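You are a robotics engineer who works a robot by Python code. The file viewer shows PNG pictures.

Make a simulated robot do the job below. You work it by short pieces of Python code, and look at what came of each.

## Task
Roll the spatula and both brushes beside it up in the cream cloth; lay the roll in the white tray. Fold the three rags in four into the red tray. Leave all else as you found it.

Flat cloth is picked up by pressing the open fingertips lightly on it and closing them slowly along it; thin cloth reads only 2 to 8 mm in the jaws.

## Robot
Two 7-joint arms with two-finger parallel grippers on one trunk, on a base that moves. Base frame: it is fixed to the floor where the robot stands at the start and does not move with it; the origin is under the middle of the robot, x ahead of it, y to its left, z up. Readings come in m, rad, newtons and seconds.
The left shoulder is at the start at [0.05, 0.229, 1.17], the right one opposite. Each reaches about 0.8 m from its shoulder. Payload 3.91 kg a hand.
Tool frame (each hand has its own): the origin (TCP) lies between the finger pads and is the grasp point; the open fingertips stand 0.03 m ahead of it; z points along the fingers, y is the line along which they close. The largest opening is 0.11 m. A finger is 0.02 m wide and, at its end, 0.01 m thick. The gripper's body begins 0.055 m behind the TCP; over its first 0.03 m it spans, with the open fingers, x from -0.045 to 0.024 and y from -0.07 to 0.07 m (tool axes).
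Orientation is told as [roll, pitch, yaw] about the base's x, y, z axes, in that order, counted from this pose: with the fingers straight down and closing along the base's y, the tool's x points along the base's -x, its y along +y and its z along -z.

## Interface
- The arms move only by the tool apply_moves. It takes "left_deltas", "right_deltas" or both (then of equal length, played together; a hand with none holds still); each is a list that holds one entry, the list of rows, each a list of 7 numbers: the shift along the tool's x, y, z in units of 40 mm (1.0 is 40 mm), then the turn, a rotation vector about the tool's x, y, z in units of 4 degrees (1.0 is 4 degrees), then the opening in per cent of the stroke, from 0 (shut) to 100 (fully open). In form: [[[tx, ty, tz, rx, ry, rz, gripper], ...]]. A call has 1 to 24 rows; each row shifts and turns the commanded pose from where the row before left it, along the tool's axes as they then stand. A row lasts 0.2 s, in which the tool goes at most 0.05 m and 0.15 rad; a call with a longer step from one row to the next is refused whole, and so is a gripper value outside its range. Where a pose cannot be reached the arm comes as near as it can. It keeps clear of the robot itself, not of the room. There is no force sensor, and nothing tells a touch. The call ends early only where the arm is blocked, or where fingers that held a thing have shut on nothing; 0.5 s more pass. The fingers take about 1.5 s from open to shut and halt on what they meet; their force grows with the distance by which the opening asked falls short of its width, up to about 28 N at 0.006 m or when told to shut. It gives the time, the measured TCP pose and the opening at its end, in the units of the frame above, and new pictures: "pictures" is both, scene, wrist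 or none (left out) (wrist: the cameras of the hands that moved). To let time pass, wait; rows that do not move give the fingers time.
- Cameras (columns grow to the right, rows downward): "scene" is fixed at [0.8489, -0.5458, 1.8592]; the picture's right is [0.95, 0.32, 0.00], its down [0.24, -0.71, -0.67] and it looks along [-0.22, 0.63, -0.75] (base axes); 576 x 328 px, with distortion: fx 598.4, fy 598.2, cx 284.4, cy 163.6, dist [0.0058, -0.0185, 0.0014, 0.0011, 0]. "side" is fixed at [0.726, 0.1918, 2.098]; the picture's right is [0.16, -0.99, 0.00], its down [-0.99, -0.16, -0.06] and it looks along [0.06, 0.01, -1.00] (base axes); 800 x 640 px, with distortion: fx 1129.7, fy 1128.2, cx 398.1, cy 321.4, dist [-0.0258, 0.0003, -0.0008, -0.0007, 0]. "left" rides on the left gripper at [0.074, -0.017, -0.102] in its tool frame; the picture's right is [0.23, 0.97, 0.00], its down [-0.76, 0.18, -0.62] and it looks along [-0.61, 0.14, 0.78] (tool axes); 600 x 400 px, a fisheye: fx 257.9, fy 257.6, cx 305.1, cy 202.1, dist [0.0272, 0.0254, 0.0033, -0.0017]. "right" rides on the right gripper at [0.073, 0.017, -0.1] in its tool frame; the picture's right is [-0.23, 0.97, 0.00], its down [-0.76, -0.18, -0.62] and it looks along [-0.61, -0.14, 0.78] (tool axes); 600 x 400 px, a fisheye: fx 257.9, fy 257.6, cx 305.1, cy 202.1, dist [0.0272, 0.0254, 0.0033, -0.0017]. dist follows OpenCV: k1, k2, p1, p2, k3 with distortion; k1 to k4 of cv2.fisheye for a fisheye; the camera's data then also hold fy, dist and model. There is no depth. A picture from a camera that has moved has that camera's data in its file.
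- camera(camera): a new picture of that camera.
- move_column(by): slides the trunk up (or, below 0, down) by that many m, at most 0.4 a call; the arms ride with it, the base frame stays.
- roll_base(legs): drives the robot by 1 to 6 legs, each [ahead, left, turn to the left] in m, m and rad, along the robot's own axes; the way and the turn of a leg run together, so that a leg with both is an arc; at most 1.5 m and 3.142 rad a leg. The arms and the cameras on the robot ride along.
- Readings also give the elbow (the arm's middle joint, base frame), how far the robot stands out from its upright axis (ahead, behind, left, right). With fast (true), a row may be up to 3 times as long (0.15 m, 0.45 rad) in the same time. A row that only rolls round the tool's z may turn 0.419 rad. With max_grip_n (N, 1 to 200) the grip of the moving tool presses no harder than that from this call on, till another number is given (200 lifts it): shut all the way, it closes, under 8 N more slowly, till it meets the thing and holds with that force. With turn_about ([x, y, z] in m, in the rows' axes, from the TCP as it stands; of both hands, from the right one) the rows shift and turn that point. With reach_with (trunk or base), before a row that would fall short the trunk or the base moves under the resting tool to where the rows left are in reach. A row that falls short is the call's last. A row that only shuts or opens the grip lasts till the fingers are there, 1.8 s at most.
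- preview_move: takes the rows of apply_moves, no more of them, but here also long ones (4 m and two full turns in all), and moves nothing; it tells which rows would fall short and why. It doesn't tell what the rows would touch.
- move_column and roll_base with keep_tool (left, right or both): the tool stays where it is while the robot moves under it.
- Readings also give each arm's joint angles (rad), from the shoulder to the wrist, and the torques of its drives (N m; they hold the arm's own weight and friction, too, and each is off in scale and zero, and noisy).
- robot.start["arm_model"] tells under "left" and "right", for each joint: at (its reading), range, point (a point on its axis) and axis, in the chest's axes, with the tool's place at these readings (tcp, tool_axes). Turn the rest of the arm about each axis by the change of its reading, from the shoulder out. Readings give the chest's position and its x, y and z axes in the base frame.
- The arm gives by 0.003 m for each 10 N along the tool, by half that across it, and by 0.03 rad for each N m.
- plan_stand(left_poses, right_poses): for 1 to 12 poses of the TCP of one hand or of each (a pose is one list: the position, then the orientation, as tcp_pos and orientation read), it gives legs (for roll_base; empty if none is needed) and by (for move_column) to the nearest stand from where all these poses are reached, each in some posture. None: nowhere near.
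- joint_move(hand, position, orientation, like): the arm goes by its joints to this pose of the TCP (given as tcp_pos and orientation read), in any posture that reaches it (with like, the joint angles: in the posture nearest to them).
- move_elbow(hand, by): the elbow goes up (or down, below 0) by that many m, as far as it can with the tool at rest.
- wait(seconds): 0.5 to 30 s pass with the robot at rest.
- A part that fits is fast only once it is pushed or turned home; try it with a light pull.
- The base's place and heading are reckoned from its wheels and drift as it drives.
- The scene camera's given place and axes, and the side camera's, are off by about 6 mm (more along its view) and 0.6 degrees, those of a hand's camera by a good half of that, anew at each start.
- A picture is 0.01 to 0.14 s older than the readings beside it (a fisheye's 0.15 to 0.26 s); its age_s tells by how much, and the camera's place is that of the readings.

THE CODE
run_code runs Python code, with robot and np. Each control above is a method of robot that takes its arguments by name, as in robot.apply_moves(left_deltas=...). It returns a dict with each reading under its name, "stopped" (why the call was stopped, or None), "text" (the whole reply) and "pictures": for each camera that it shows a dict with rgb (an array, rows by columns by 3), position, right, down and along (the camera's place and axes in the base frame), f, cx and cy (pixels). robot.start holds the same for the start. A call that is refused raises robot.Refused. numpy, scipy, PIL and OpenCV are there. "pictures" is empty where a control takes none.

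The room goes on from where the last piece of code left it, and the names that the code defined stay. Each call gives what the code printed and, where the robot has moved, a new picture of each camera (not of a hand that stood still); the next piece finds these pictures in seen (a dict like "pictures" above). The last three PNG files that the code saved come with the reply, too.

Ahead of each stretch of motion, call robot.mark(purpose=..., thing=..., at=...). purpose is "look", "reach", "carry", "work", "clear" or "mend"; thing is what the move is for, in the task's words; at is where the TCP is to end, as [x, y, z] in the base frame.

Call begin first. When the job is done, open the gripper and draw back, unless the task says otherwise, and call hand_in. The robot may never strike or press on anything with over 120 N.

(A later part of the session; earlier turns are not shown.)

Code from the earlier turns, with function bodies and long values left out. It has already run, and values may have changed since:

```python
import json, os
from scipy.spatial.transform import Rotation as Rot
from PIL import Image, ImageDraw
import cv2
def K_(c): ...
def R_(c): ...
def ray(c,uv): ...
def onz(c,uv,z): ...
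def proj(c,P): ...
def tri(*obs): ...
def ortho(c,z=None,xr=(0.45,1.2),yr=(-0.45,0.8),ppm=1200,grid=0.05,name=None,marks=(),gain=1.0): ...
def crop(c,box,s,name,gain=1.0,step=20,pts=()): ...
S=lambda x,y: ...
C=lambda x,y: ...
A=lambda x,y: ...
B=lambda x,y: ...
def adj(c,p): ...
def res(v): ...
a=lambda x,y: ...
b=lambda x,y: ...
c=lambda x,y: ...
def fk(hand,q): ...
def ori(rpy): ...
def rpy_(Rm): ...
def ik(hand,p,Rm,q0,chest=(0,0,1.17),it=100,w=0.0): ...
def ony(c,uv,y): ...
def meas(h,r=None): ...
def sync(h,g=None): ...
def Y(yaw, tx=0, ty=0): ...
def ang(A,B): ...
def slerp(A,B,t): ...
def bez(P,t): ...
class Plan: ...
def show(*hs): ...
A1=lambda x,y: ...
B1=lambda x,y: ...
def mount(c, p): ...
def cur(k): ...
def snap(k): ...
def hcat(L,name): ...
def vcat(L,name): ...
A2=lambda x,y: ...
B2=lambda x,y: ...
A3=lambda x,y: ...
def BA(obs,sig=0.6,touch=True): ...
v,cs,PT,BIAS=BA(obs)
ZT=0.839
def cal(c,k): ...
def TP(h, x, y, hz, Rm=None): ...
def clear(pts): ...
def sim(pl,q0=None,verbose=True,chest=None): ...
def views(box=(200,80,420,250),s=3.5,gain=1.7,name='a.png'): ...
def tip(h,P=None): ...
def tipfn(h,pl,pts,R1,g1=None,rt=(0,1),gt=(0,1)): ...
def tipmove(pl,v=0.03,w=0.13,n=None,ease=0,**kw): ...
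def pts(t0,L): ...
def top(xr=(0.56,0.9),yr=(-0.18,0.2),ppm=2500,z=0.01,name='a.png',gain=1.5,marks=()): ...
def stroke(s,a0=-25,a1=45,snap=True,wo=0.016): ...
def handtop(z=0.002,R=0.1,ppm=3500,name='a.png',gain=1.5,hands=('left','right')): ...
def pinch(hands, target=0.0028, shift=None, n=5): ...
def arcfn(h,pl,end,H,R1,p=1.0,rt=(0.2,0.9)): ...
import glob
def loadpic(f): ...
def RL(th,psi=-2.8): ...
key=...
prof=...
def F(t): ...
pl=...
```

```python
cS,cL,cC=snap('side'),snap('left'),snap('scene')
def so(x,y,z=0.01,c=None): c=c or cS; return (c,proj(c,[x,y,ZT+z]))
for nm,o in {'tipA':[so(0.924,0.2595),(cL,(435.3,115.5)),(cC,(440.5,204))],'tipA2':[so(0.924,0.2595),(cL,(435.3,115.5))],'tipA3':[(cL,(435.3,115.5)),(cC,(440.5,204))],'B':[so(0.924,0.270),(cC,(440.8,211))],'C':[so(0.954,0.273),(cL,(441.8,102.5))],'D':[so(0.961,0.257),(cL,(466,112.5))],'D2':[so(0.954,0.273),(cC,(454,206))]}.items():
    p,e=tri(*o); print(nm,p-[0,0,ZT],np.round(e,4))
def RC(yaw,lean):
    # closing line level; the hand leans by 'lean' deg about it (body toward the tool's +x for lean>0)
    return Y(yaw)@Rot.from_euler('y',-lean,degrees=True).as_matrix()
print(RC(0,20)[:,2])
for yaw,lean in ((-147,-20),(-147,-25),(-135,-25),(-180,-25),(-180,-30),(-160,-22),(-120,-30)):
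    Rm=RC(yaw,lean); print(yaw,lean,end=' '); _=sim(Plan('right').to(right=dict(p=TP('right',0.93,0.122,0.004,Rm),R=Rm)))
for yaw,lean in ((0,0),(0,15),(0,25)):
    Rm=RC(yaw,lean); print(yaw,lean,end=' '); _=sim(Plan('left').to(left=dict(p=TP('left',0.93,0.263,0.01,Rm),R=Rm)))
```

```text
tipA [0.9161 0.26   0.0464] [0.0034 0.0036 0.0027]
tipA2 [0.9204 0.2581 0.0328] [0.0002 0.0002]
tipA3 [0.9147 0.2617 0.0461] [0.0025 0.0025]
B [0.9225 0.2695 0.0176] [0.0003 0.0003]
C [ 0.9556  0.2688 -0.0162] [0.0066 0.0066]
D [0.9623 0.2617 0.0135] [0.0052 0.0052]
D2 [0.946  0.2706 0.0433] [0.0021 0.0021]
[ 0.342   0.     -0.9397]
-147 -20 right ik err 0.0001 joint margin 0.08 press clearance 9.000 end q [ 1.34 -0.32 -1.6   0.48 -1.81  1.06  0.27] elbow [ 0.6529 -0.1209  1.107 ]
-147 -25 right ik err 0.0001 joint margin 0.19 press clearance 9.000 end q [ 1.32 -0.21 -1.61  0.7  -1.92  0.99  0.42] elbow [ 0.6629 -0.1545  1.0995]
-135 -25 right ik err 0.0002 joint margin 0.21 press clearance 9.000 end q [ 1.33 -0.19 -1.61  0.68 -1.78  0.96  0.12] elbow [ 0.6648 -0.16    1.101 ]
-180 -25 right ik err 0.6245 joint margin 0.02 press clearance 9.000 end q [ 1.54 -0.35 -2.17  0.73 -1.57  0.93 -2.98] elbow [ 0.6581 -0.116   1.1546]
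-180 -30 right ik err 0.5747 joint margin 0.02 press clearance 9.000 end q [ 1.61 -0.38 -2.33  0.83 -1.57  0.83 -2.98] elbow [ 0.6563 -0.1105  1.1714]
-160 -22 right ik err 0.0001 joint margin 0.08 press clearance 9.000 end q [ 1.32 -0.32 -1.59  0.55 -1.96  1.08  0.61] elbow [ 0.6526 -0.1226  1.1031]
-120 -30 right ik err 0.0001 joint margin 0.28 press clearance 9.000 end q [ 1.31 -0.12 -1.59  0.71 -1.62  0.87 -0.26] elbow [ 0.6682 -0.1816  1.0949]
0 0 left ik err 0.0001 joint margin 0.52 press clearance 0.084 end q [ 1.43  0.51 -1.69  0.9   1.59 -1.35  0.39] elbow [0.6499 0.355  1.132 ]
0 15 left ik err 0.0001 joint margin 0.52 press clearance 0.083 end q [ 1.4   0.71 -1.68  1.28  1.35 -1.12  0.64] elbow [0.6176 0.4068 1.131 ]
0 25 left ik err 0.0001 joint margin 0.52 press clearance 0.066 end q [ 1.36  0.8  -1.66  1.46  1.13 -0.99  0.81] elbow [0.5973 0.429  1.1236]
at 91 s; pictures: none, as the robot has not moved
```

```python
robot.mark(purpose='reach',thing='near corners of the blue rag',at=[0.928,0.264,0.89])
pl=Plan('left','right'); tL=tip('left'); tR=tip('right')
eL=np.array([0.928,0.264,0.065]); eR=np.array([0.932,0.123,0.04])
tipmove(pl,left=dict(pts=[eL+[-0.02,0,0.04],eL],R1=RC(0,5),g1=0.04,rt=(0,0.9)),right=dict(pts=[tR+[0.06,0.1,0.02],eR+[-0.04,-0.04,0.07],eR],R1=RC(-138,-25),g1=0.027,rt=(0,0.9)),v=0.035,w=0.14,ease=0.3)
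_=sim(pl); r_=pl.preview()
if 'every row is in reach' in r_['text']:
    r=pl.run()
    views(box=(170,40,440,260),s=3,gain=1.8)
```

```text
left ik err 0.0001 joint margin 0.52 press clearance 0.084 end q [ 1.53  0.63 -1.68  1.12  1.55 -1.36  0.5 ] elbow [0.6354 0.386  1.16  ]
right ik err 0.0002 joint margin 0.23 press clearance 9.000 end q [ 1.41 -0.17 -1.64  0.74 -1.74  1.    0.23] elbow [ 0.6711 -0.1652  1.1248]
20 rows; preview (every 1): every row is in reach
t95.9 left tcp [0.9243 0.2643 0.9306] err mm [ 0.2 -0.  -0.2] ang 0.004 w 0.039 elbow [0.6361, 0.385, 1.1589] tq [16.25, 0.76, 4.44, -0.49] q [1.532, 0.625, -1.681, 1.112, 1.559, -1.365, 0.49] chest z 1.171
t95.9 right tcp [0.9261 0.1128 0.9087] err mm [ 0.6 -0.7  0.4] ang 0.005 w 0.027 elbow [0.6719, -0.167, 1.1239] tq [14.27, -0.46, 4.29, 0.75] q [1.419, -0.168, -1.641, 0.75, -1.738, 1.0, 0.23] chest z 1.171
at 97 s; pictures: scene, right, left, side, a.png
```

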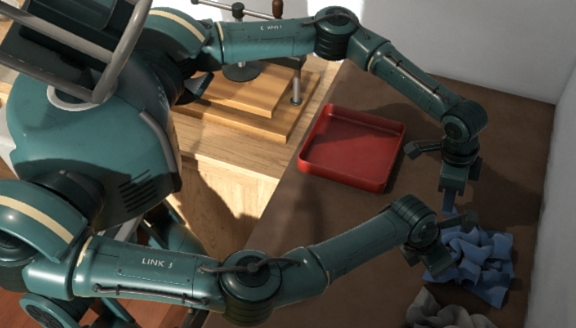

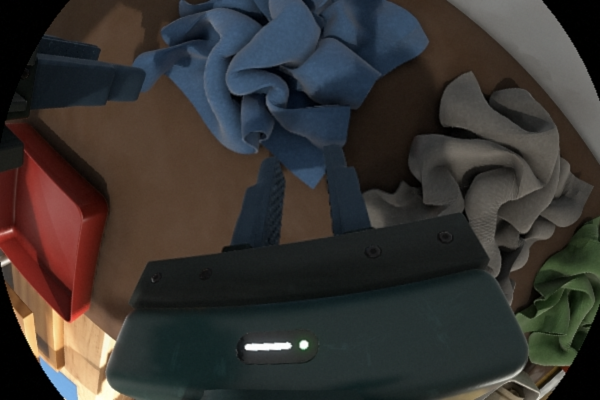

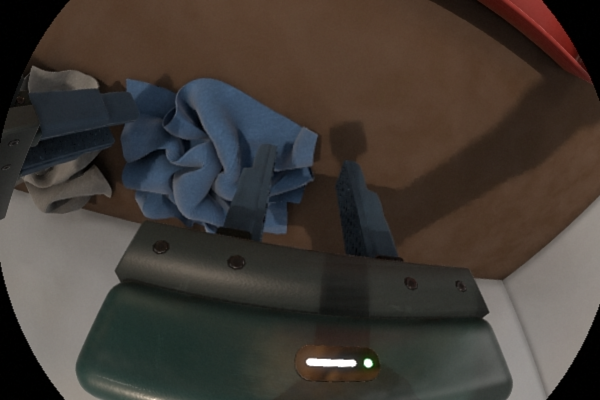

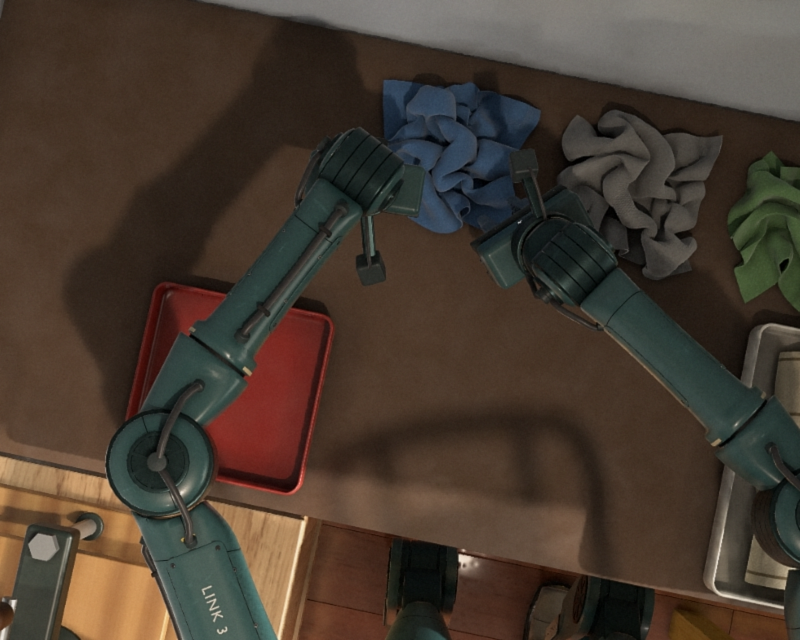

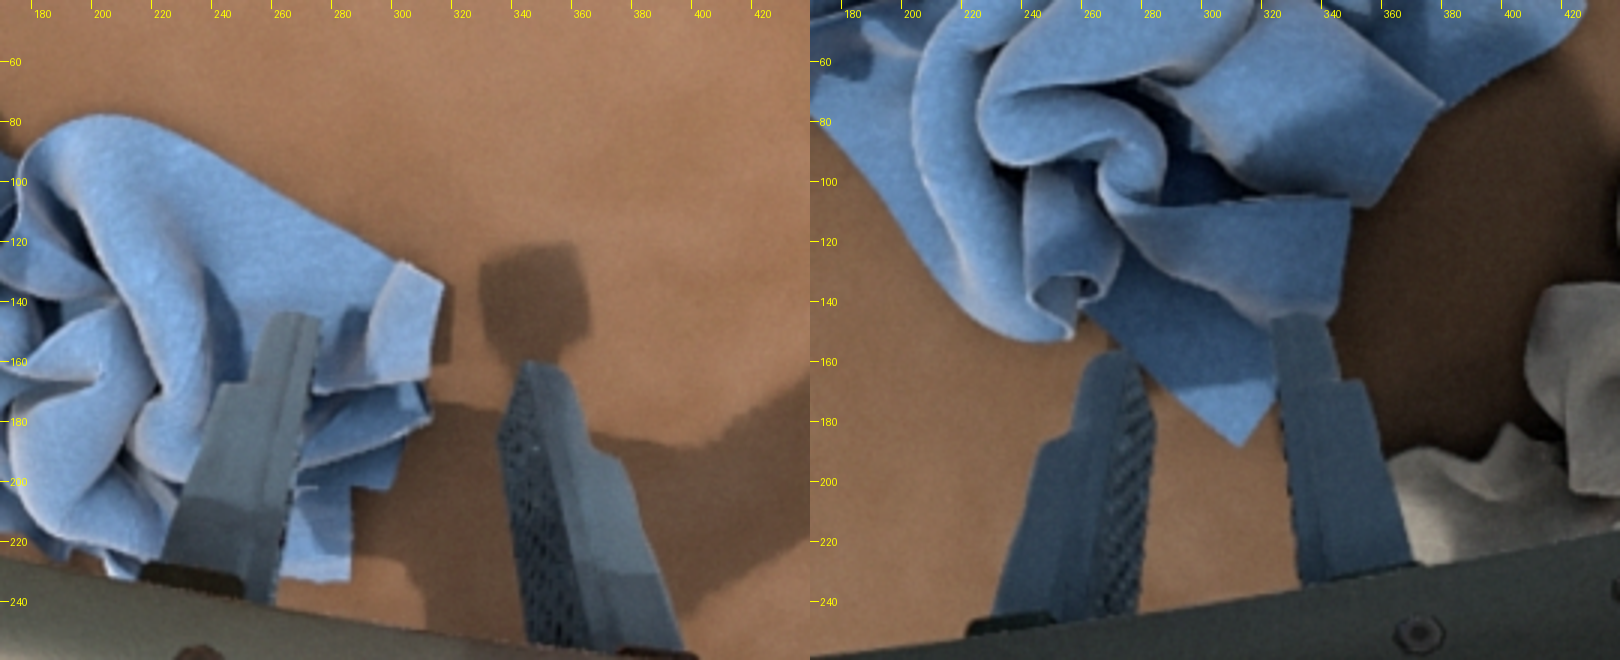

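```python
cL2,cR2=snap('left'),snap('right')
for nm,o in {'tip':[so(0.924,0.2595),(cL,(435.3,115.5)),(cL2,(303,126.5))],'B':[so(0.924,0.270),(cC,(440.8,211)),(cL2,(317.3,134.5))],'C':[so(0.954,0.273),(cL2,(312.5,165.5))],'D':[so(0.961,0.257),(cL2,(291.5,166.5))],'NR':[so(0.914,0.108),(cR2,(313,188))],'NRl':[(cL2,(126,79)),(cR2,(313,188))]}.items():
    p,e=tri(*o); print(nm,p-[0,0,ZT],np.round(e,4))
print(onz(cR2,np.array([[313,188],[265,146],[325,172]]),ZT+0.002))
def foot(h,P,w=None):
    p,Rm,g=P; w=g if w is None else w
    return [p+BIAS[h]+Rm@[x,s*(w/2+d),0.03] for x in(-.01,.01) for s in(-1,1) for d in (0,0.009)]
Rm=RC(-138,-25); PR=(TP('right',0.9345,0.1245,0.0042,Rm),Rm,0.026)
hcat([ortho(cR2,z=ZT+0.002,xr=(0.88,1.0),yr=(0.07,0.19),ppm=6000,grid=0.01,gain=2,marks=foot('right',PR)),crop(cR2,(110,0,210,110),6,None,gain=2)],'a.png')
```

```text
tip [0.9201 0.2585 0.0335] [0.0004 0.0005 0.0006]
B [0.924  0.2691 0.0231] [0.002  0.0038 0.0052]
C [0.9494 0.2722 0.0353] [0.0008 0.0008]
D [0.9572 0.2571 0.0304] [0.0011 0.0011]
NR [0.9153 0.1077 0.0015] [0.0002 0.0002]
NRl [0.9156 0.1079 0.0034] [0.0002 0.0002]
[[0.9154 0.1079 0.841 ]
 [0.9245 0.1563 0.841 ]
 [0.9308 0.1065 0.841 ]]
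at 97 s; pictures: a.png
```

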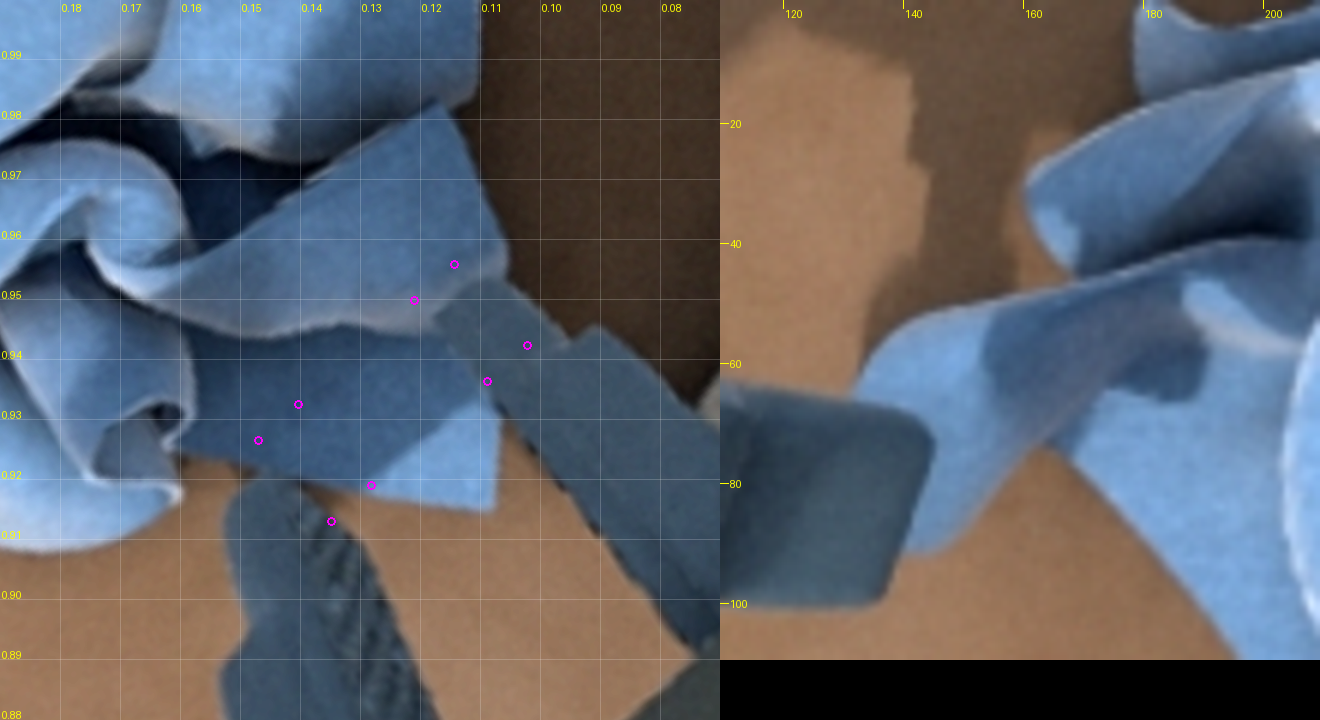

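```python
pl=Plan('left','right')
eL=np.array([0.929,0.2665,0.016]); eR=np.array([0.938,0.128,0.003])
tipmove(pl,left=dict(pts=[eL+[0,0,0.02],eL],R1=RC(12,5),g1=0.036),right=dict(pts=[eR+[-0.014,-0.01,0.012],eR],R1=RC(-145,-25),g1=0.026),v=0.009,w=0.06)
_=sim(pl)
r=pl.run()
views(box=(200,70,410,230),s=3.8,gain=2)
```

```text
left ik err 0.0002 joint margin 0.64 press clearance 0.140 end q [ 1.45  0.6  -1.7   1.06  1.53 -1.28  0.69] elbow [0.6388 0.3773 1.1369]
right ik err 0.0002 joint margin 0.13 press clearance 9.000 end q [ 1.35 -0.27 -1.68  0.58 -1.78  0.95  0.31] elbow [ 0.6593 -0.1372  1.1052]
t98.7 left tcp [0.9247 0.266  0.8817] err mm [-0.5 -0.3 -0.1] ang 0.005 w 0.0359 elbow [0.6391, 0.377, 1.139] tq [15.76, 1.32, 4.3, -0.8] q [1.461, 0.595, -1.723, 1.065, 1.532, -1.274, 0.702] chest z 1.1711
t98.7 right tcp [0.9311 0.1191 0.8737] err mm [ 0.6 -0.6  2.4] ang 0.007 w 0.0258 elbow [0.66, -0.1391, 1.106] tq [12.61, -0.52, 2.82, 0.48] q [1.356, -0.26, -1.677, 0.592, -1.782, 0.948, 0.321] chest z 1.1711
at 99 s; pictures: scene, right, left, side, a.png
```

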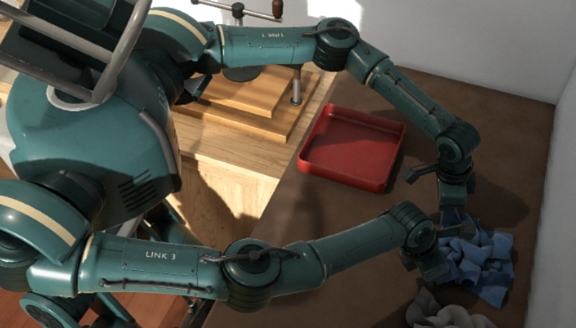

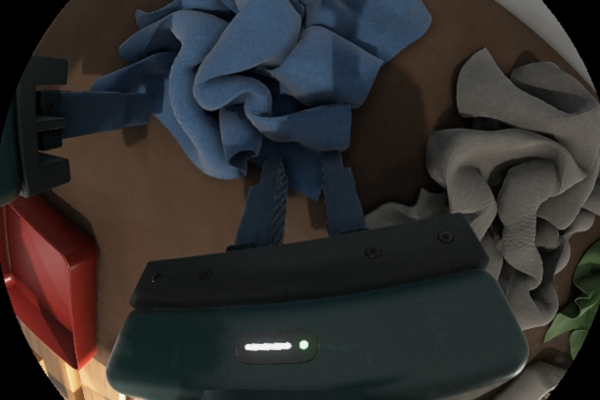

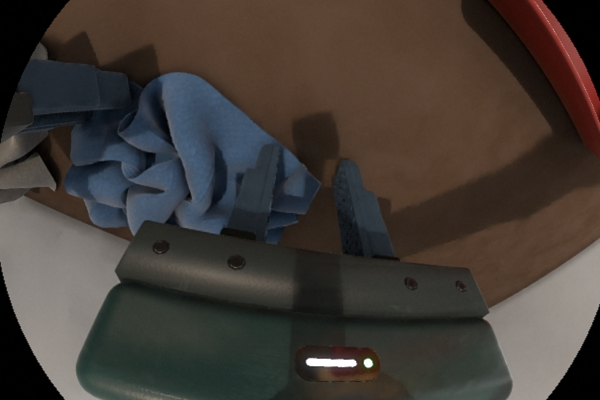

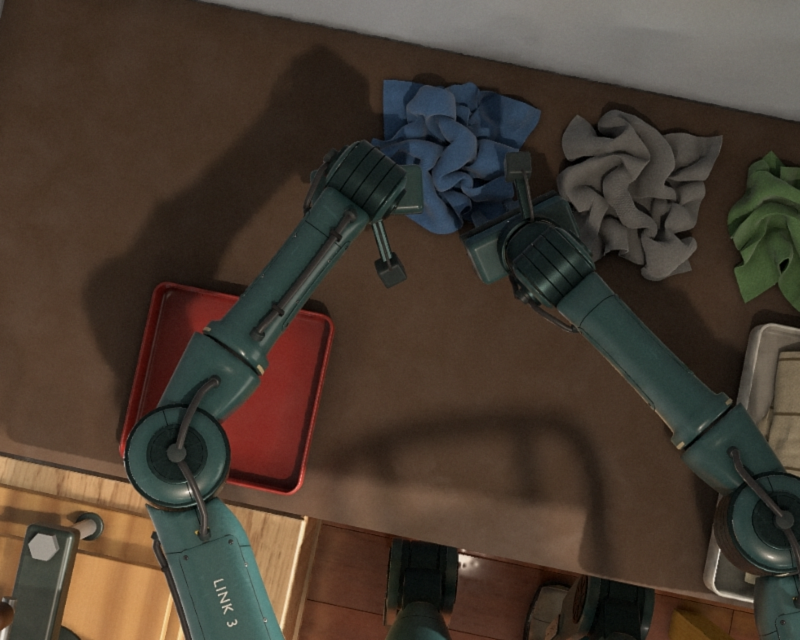

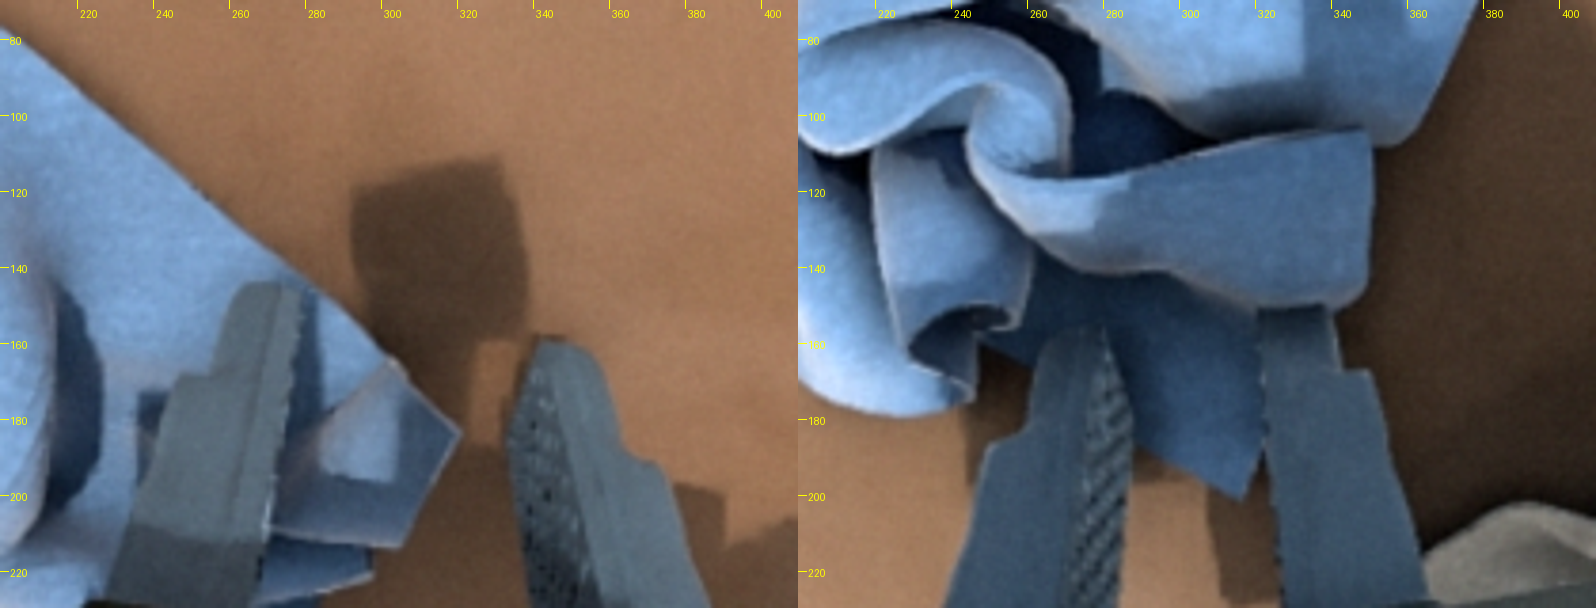

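```python
pl=Plan('left','right').to(left=dict(g=0.008,d=[0,0,-0.002]),right=dict(g=0.008,d=[0,0,-0.0006]),n=5).to(left=dict(g=0),right=dict(g=0),n=1)
r=pl.run()
views(box=(200,70,410,230),s=3.8,gain=2)
```

```text
t106.1 left tcp [0.9254 0.2666 0.8799] err mm [0.2 0.3 0.1] ang 0.005 w 0.0021 elbow [0.6401, 0.376, 1.1372] tq [15.31, 0.51, 4.58, -1.05] q [1.456, 0.592, -1.719, 1.052, 1.532, -1.274, 0.695] chest z 1.1711
t106.1 right tcp [0.9307 0.1195 0.8738] err mm [ 0.2 -0.2  3.1] ang 0.003 w 0.0 elbow [0.66, -0.1372, 1.1059] tq [11.72, -0.73, 2.89, 0.47] q [1.356, -0.267, -1.677, 0.585, -1.782, 0.953, 0.314] chest z 1.1711
at 106 s; pictures: scene, right, left, side, a.png
```

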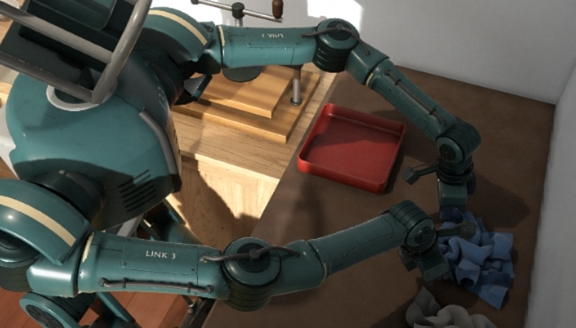

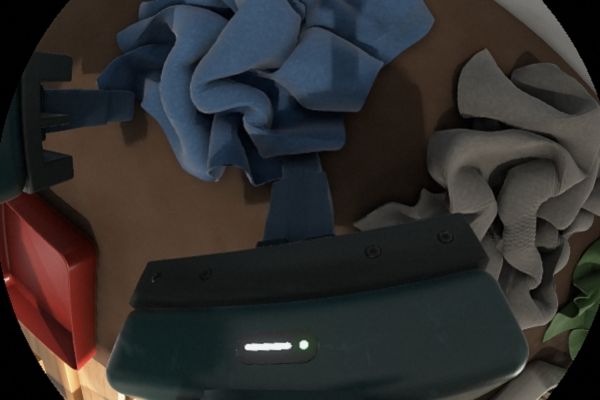

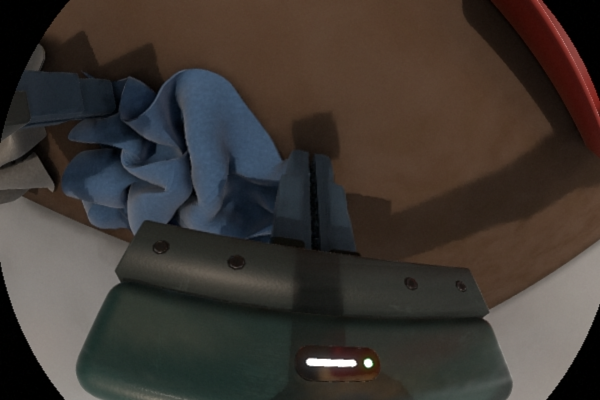

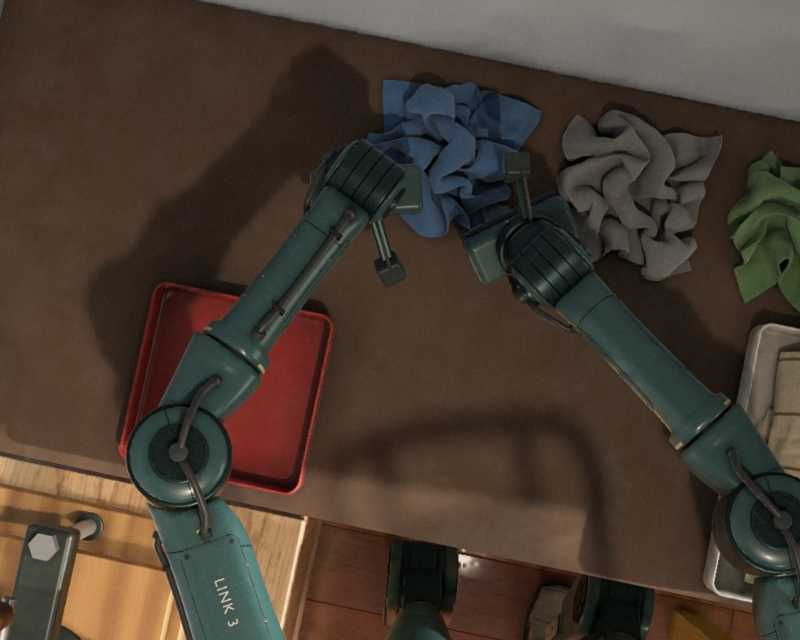

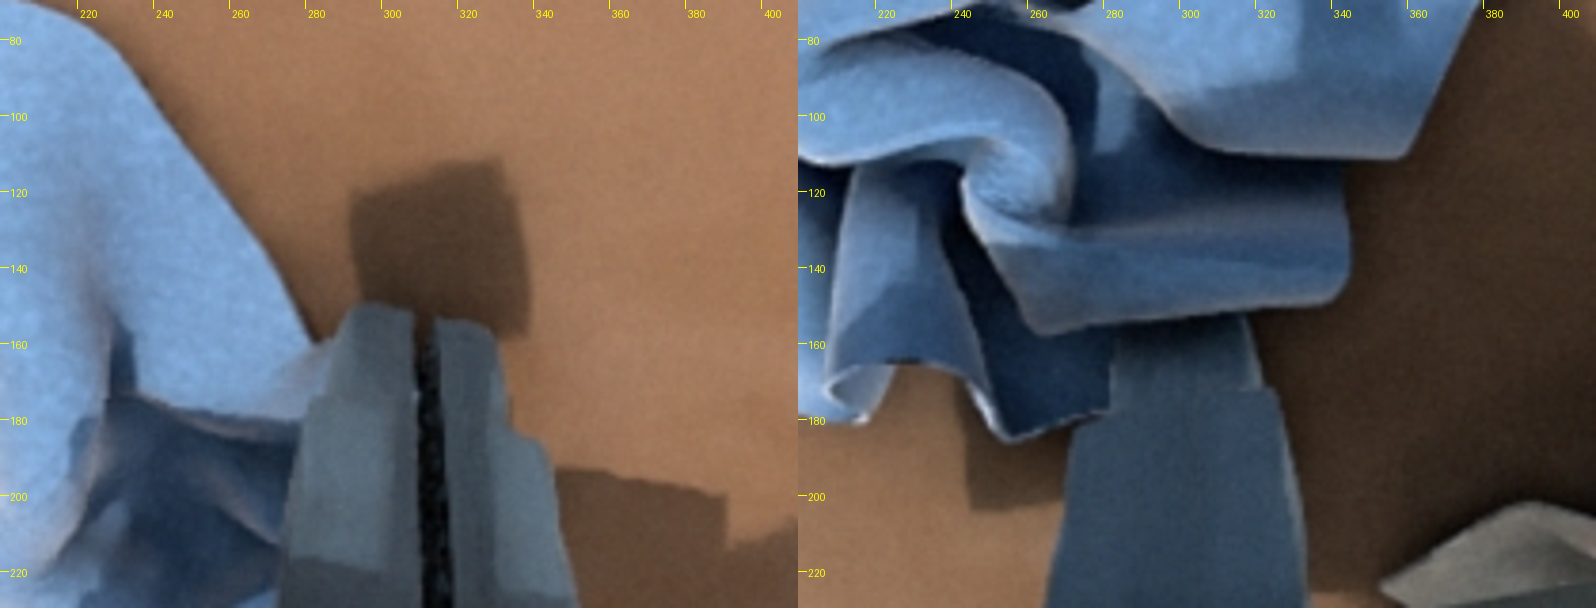

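```python
robot.mark(purpose='mend',thing='near right corner of the blue rag',at=[0.925,0.125,0.875])
pl=Plan('right').to(right=dict(d=[-0.005,-0.003,0.009]),n=1).to(right=dict(d=[-0.012,-0.004,0.016],g=0.03),n=3)
r=pl.run()
views(box=(200,70,410,230),s=3.8,gain=2)
hcat([crop(snap('left'),(60,40,220,160),5,None,gain=2),crop(snap('scene'),(400,200,500,300),6,None,gain=2)],'b.png')
```

```text
t107.4 right tcp [0.9138 0.1114 0.8958] err mm [ 0.3 -1.3  0.1] ang 0.005 w 0.0296 elbow [0.6728, -0.172, 1.1221] tq [14.78, -0.73, 5.09, 0.13] q [1.415, -0.15, -1.695, 0.841, -1.813, 1.0, 0.468] chest z 1.1711
at 107 s; pictures: scene, right, side, a.png, b.png
```

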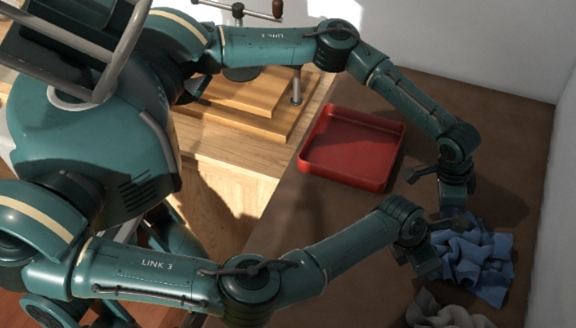

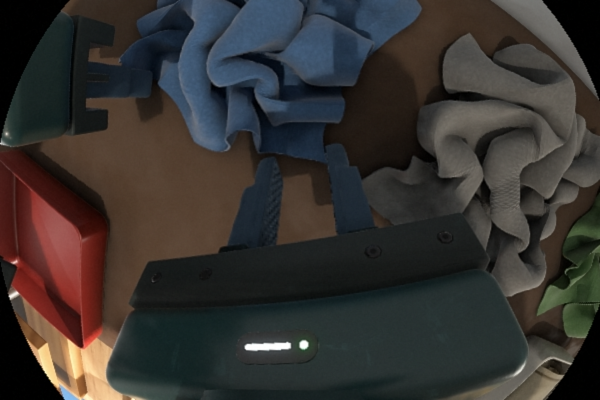

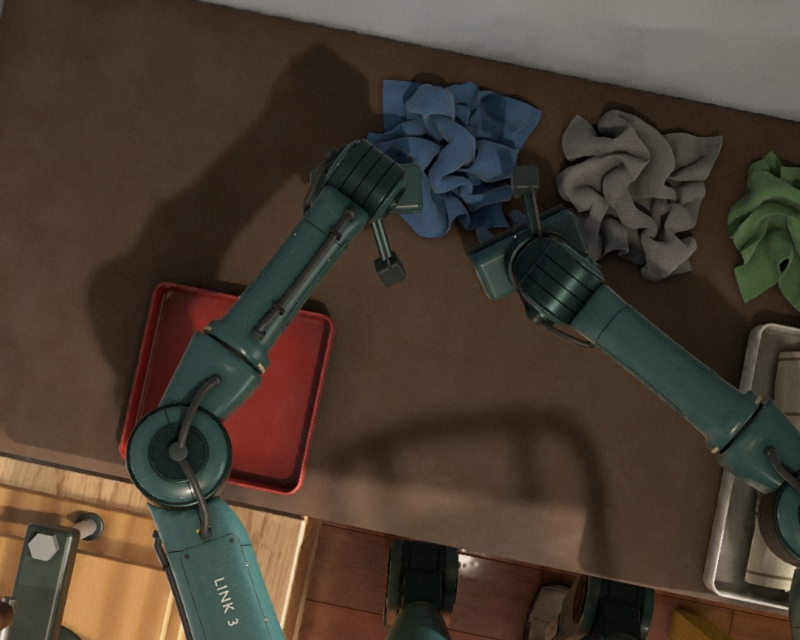

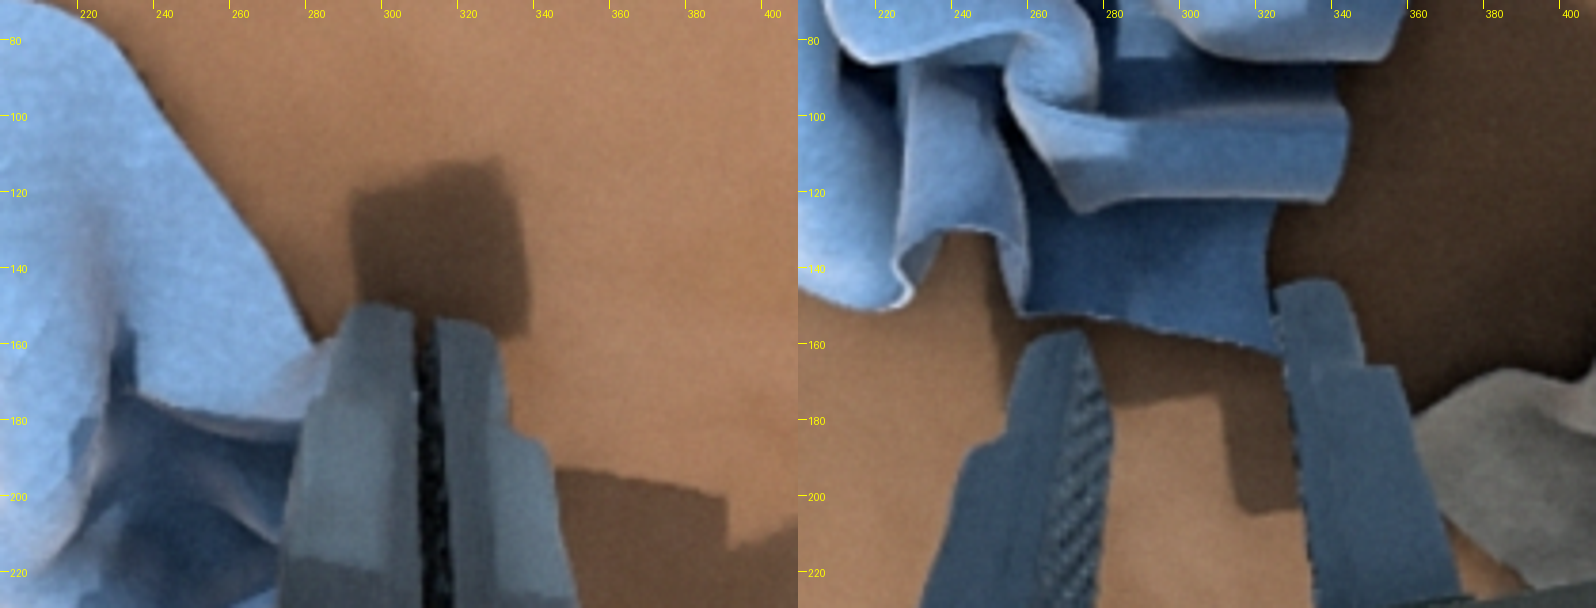

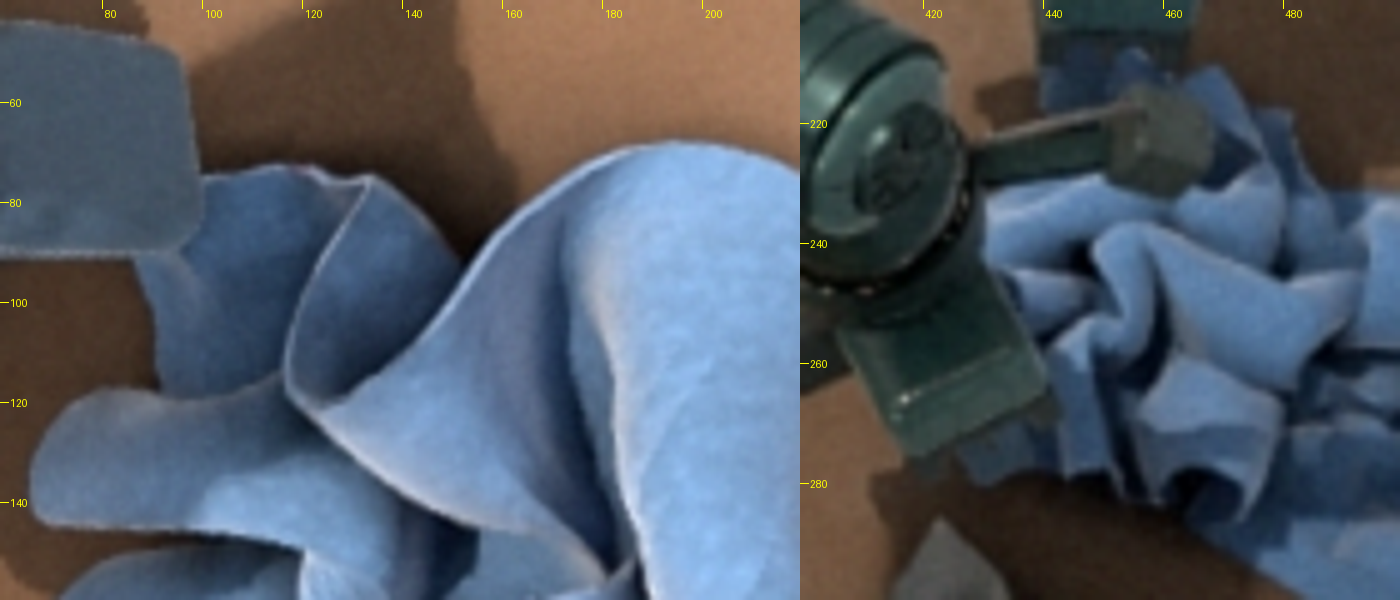

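```python
cR2=snap('right'); cL2=snap('left')
print(tri((cR2,(258.5,152)),(cL2,(133.5,75))), onz(cR2,np.array([[259,152],[290,155],[327,163],[323,140],[325,124]]),ZT+0.002))
Rm=RC(-145,-24)@Rot.from_euler('x',-0.6,degrees=True).as_matrix(); PR=(TP('right',0.937,0.128,0.0042,Rm),Rm,0.024)
ortho(cR2,z=ZT+0.002,xr=(0.88,1.0),yr=(0.07,0.19),ppm=6000,grid=0.01,gain=2,marks=foot('right',PR),name='a.png')
```

```text
(array([0.9148, 0.1523, 0.8493]), [0.00034168955938262394, 0.00034168955938253254]) [[0.9133 0.1537 0.841 ]
 [0.9202 0.1319 0.841 ]
 [0.9256 0.1057 0.841 ]
 [0.9392 0.1148 0.841 ]
 [0.95   0.1181 0.841 ]]
at 107 s; pictures: a.png
```

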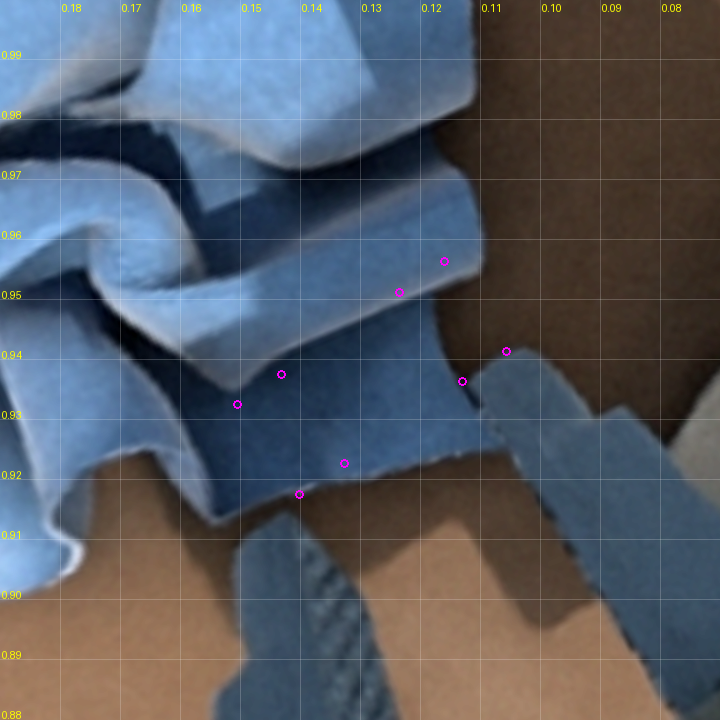

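```python
Rm=RC(-158,-25)@Rot.from_euler('x',-0.6,degrees=True).as_matrix()
eR=np.array([0.934,0.1335,0.0])
pl=Plan('right'); tipmove(pl,right=dict(pts=[eR+[-0.008,-0.003,0.018],eR+[0,0,0.008],eR],R1=Rm,g1=0.025,rt=(0,0.6)),v=0.008,w=0.08)
_=sim(pl); r=pl.run()
I1=crop(snap('right'),(200,70,410,230),3.8,None,gain=2.2)
r=Plan('right').to(right=dict(g=0.008),n=4).to(right=dict(g=0),n=1).run()
hcat([I1,crop(snap('right'),(200,70,410,230),3.8,None,gain=2.2)],'a.png')
```

```text
right ik err 0.0001 joint margin 0.06 press clearance 9.000 end q [ 1.35 -0.34 -1.73  0.54 -1.86  0.99  0.62] elbow [ 0.6513 -0.1162  1.1065]
t109.0 right tcp [0.925  0.1274 0.8738] err mm [-0.1 -0.6  5.5] ang 0.008 w 0.0239 elbow [0.6539, -0.1202, 1.1092] tq [9.35, -0.19, 1.71, 0.0] q [1.365, -0.326, -1.728, 0.564, -1.864, 0.99, 0.63] chest z 1.1712
t115.8 right tcp [0.9254 0.1286 0.8736] err mm [0.3 0.6 5.3] ang 0.006 w 0.0067 elbow [0.6521, -0.1171, 1.1089] tq [9.54, 0.49, 1.79, -0.3] q [1.361, -0.337, -1.726, 0.543, -1.861, 0.99, 0.616] chest z 1.1711
at 116 s; pictures: scene, right, side, a.png
```

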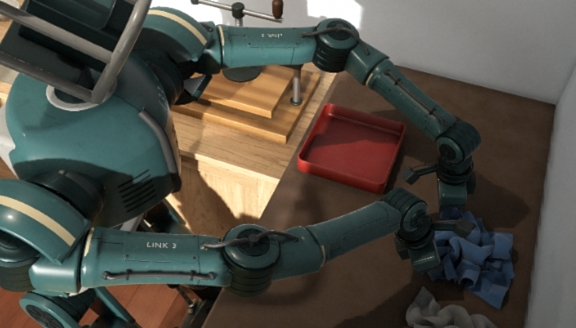

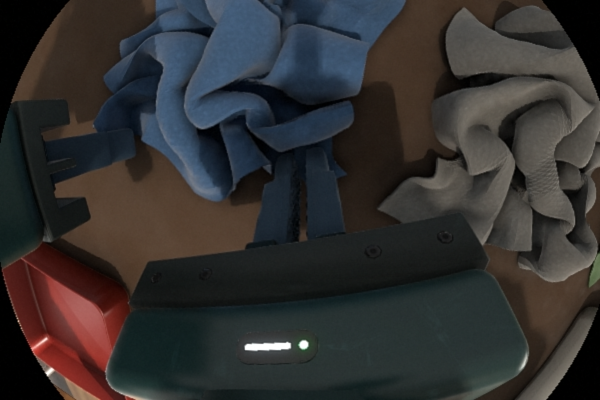

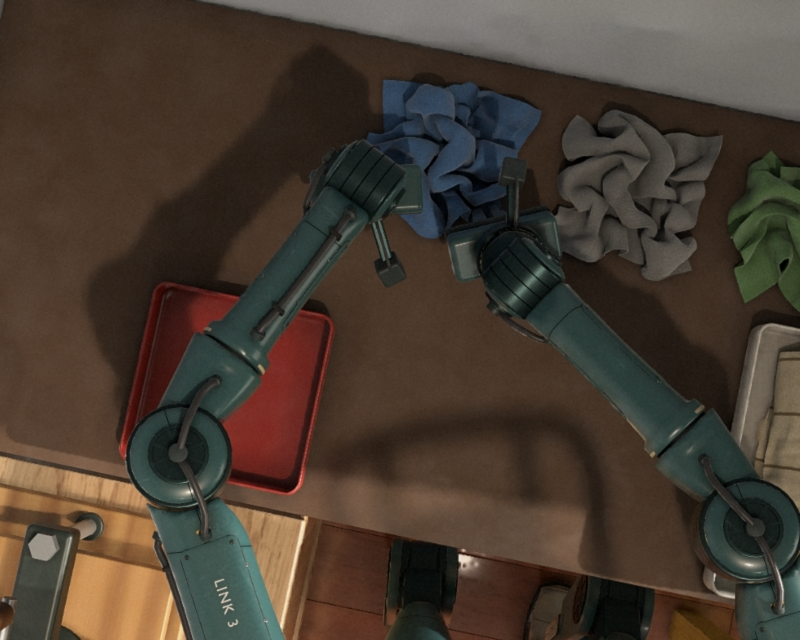

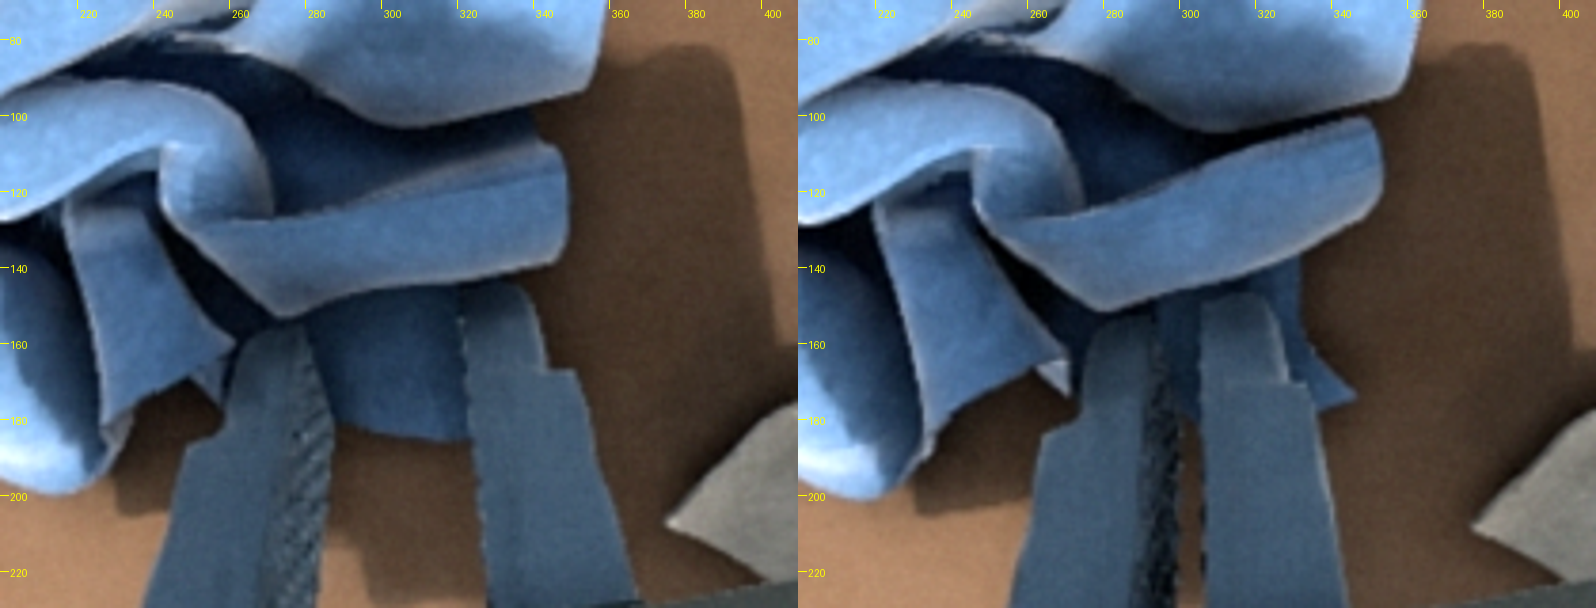

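```python
robot.mark(purpose='work',thing='blue rag: lift and spread',at=[0.80,0.24,1.17])
pl=Plan('left','right'); tL=tip('left'); tR=tip('right')
eL=np.array([0.825,0.262,0.31]); eR=np.array([0.825,0.062,0.31])
tipmove(pl,left=dict(pts=[tL+[0,0.0,0.06],[0.86,0.285,0.2],eL],R1=RC(0,30)),right=dict(pts=[tR+[0,0,0.07],[0.86,0.095,0.2],eR],R1=RC(-170,-30)),v=0.025,w=0.1,ease=0.8)
_=sim(pl); r_=pl.preview()
if 'every row is in reach' in r_['text']:
    r=pl.run()
    crop(snap('scene'),(330,40,560,300),4,'a.png',gain=1.6)
```

```text
left ik err 0.0001 joint margin 0.47 press clearance 0.053 end q [ 1.99  1.05 -1.53  1.92  1.5  -1.54  0.87] elbow [0.5285 0.4791 1.241 ]
right ik err 0.0001 joint margin 0.06 press clearance 9.000 end q [ 1.95  0.09 -1.48  1.48 -1.7   1.55  1.22] elbow [ 0.6597 -0.2477  1.288 ]
16 rows; preview (every 1): every row is in reach
STOPPED t: 116.9
left_tcp_pos: [0.9138, 0.2688, 0.9279]
left_orientation: [-0.009, -0.183, 0.168]
left_width: 0.0021
left_joint angles: [1.536, 0.719, -1.696, 1.293, 1.464, -1.279, 0.768]
left_joint torques: [13.93, 0.32, 5.03, -0.89, 0.04, 0.0, -0.05]
left_elbow: [0.619, 0.4091, 1.16]
right_tcp_pos: [0.9153, 0.1222, 0.922]
right_orientation: [0.011, 0.454, -2.805]
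right_width: 0.0
right_joint angles: [1.477, -0.227, -1.723, 0.812, -1.885, 1.087, 0.817]
right_joint torques: [13.98, 0.5, 4.16, -0.23, -0.45, -0.26, 0.08]
right_elbow: [0.6692, -0.1488, 1.1401]
left joints allow a turn about the tool's z of: [3.665, -2.269]
right joints allow a turn about the tool's z of: [2.269, -3.84]
trunk travel left (down, up): [-0.391, 0.112]
robot x, y, heading: [0.3238, -0.0104, -0.004]
stands out: [0.63, 0.3, 0.48, 0.3]
chest position: [0.3235, -0.0091, 1.171]
chest axes: [[1.0, -0.0005, -0.0004], [0.0005, 1.0, 0.0], [0.0004, 0.0, 1.0]]
stopped in row 4 (right hand): the held thing left the tool; the commanded pose is now the measured one
Traceback (most recent call last):
  File "code60", line 8, in <module>
    r=pl.run()
  File "code11", line 57, in run
    raise RuntimeError('stopped')
RuntimeError: stopped
at 117 s; pictures: scene, right, left, side
```

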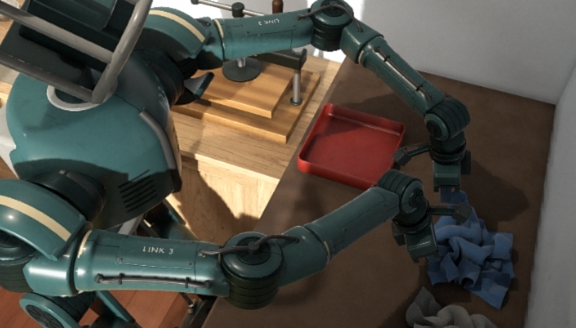

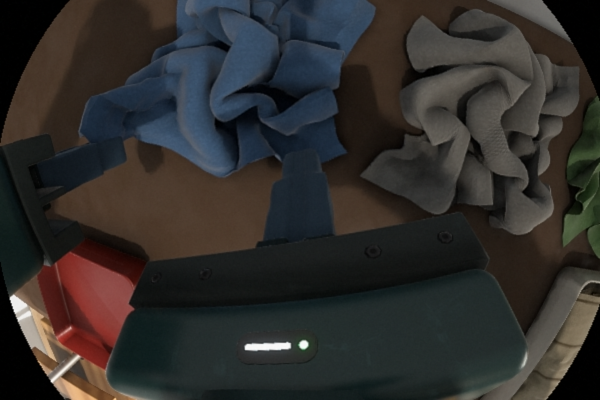

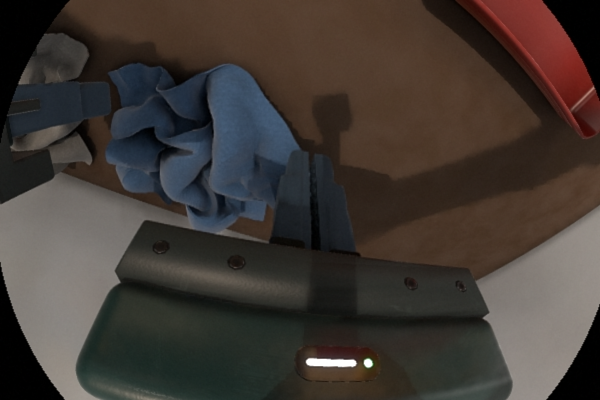

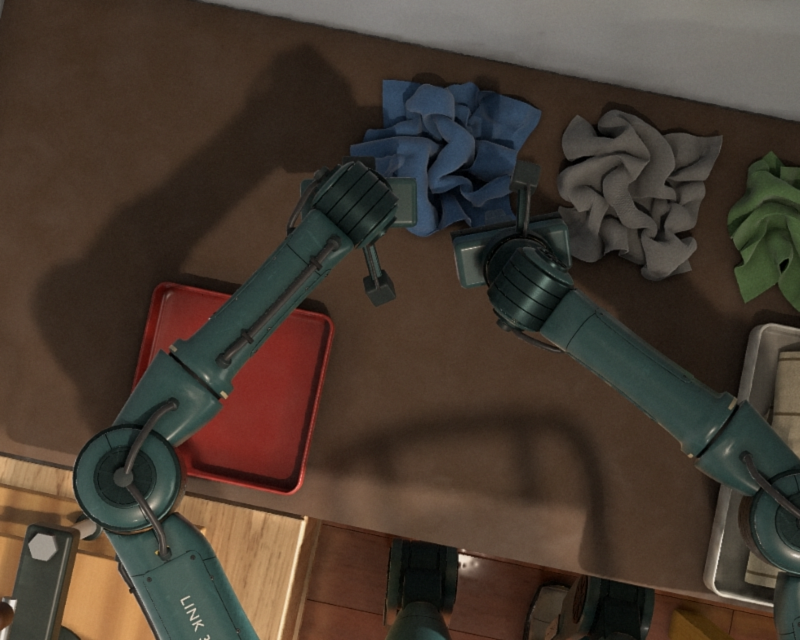

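```python
fs=sorted(glob.glob('pics/*_left.json')); sel=[]
for f in fs:
    d=json.load(open(f)); p=np.array(d['position'])
    if not sel or np.linalg.norm(p-sel[-1][1])>0.02: sel.append((f,p))
for f,p in sel: print(f,p,end='; ')
def side_view(c,y,name=None,xr=(0.25,0.7),zr=(0.3,1.15),ppm=900):
    W=int((xr[1]-xr[0])*ppm); H=int((zr[1]-zr[0])*ppm)
    Z,X=np.meshgrid(zr[1]-(np.arange(H)+.5)/ppm,xr[0]+(np.arange(W)+.5)/ppm,indexing='ij')
    uv=proj(c,np.stack([X,np.full_like(X,y),Z],-1).reshape(-1,3)).reshape(H,W,2).astype(np.float32)
    I=Image.fromarray(np.clip(cv2.remap(c['rgb'],uv[...,0],uv[...,1],cv2.INTER_CUBIC)*1.5,0,255).astype(np.uint8)); d=ImageDraw.Draw(I,'RGBA')
    for x in np.arange(0.25,xr[1],0.05): d.line([((x-xr[0])*ppm,0),((x-xr[0])*ppm,H)],fill=(255,255,255,60)); d.text(((x-xr[0])*ppm+2,2),'%.2f'%x,fill='yellow')
    for z in np.arange(np.ceil(zr[0]/.05)*.05,zr[1],0.05): d.line([(0,(zr[1]-z)*ppm),(W,(zr[1]-z)*ppm)],fill=(255,255,255,60)); d.text((2,(zr[1]-z)*ppm-11),'%.2f'%z,fill='yellow')
    return I
def near(P): return cal(loadpic(min(sel,key=lambda s:np.linalg.norm(s[1]-P))[0]),'left')
hcat([side_view(near(P),0.0) for P in ([0.6,0.19,0.975],[0.76,0.19,0.98],[0.85,0.315,1.11])],'a.png')
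```

```text
pics/000_left.json [0.3653 0.327  1.1505]; pics/021_left.json [0.8492 0.3153 1.1113]; pics/023_left.json [0.8798 0.3247 0.9837]; pics/033_left.json [0.8065 0.303  1.0279]; pics/036_left.json [0.6587 0.0871 0.9976]; pics/040_left.json [0.6556 0.1523 0.9982]; pics/044_left.json [0.6746 0.0924 1.0072]; pics/049_left.json [0.6036 0.1922 0.9881]; pics/066_left.json [0.7653 0.1855 0.9838]; pics/077_left.json [0.8154 0.1753 0.9898]; pics/082_left.json [0.8029 0.175  0.9694]; pics/088_left.json [0.6028 0.1889 0.9872]; pics/095_left.json [0.581  0.1905 1.0112]; pics/104_left.json [0.7959 0.3003 1.0674]; pics/139_left.json [0.8429 0.2469 1.0257]; pics/145_left.json [0.8482 0.2313 0.9763]; pics/167_left.json [0.8275 0.2372 1.0145];
at 117 s; pictures: a.png
```

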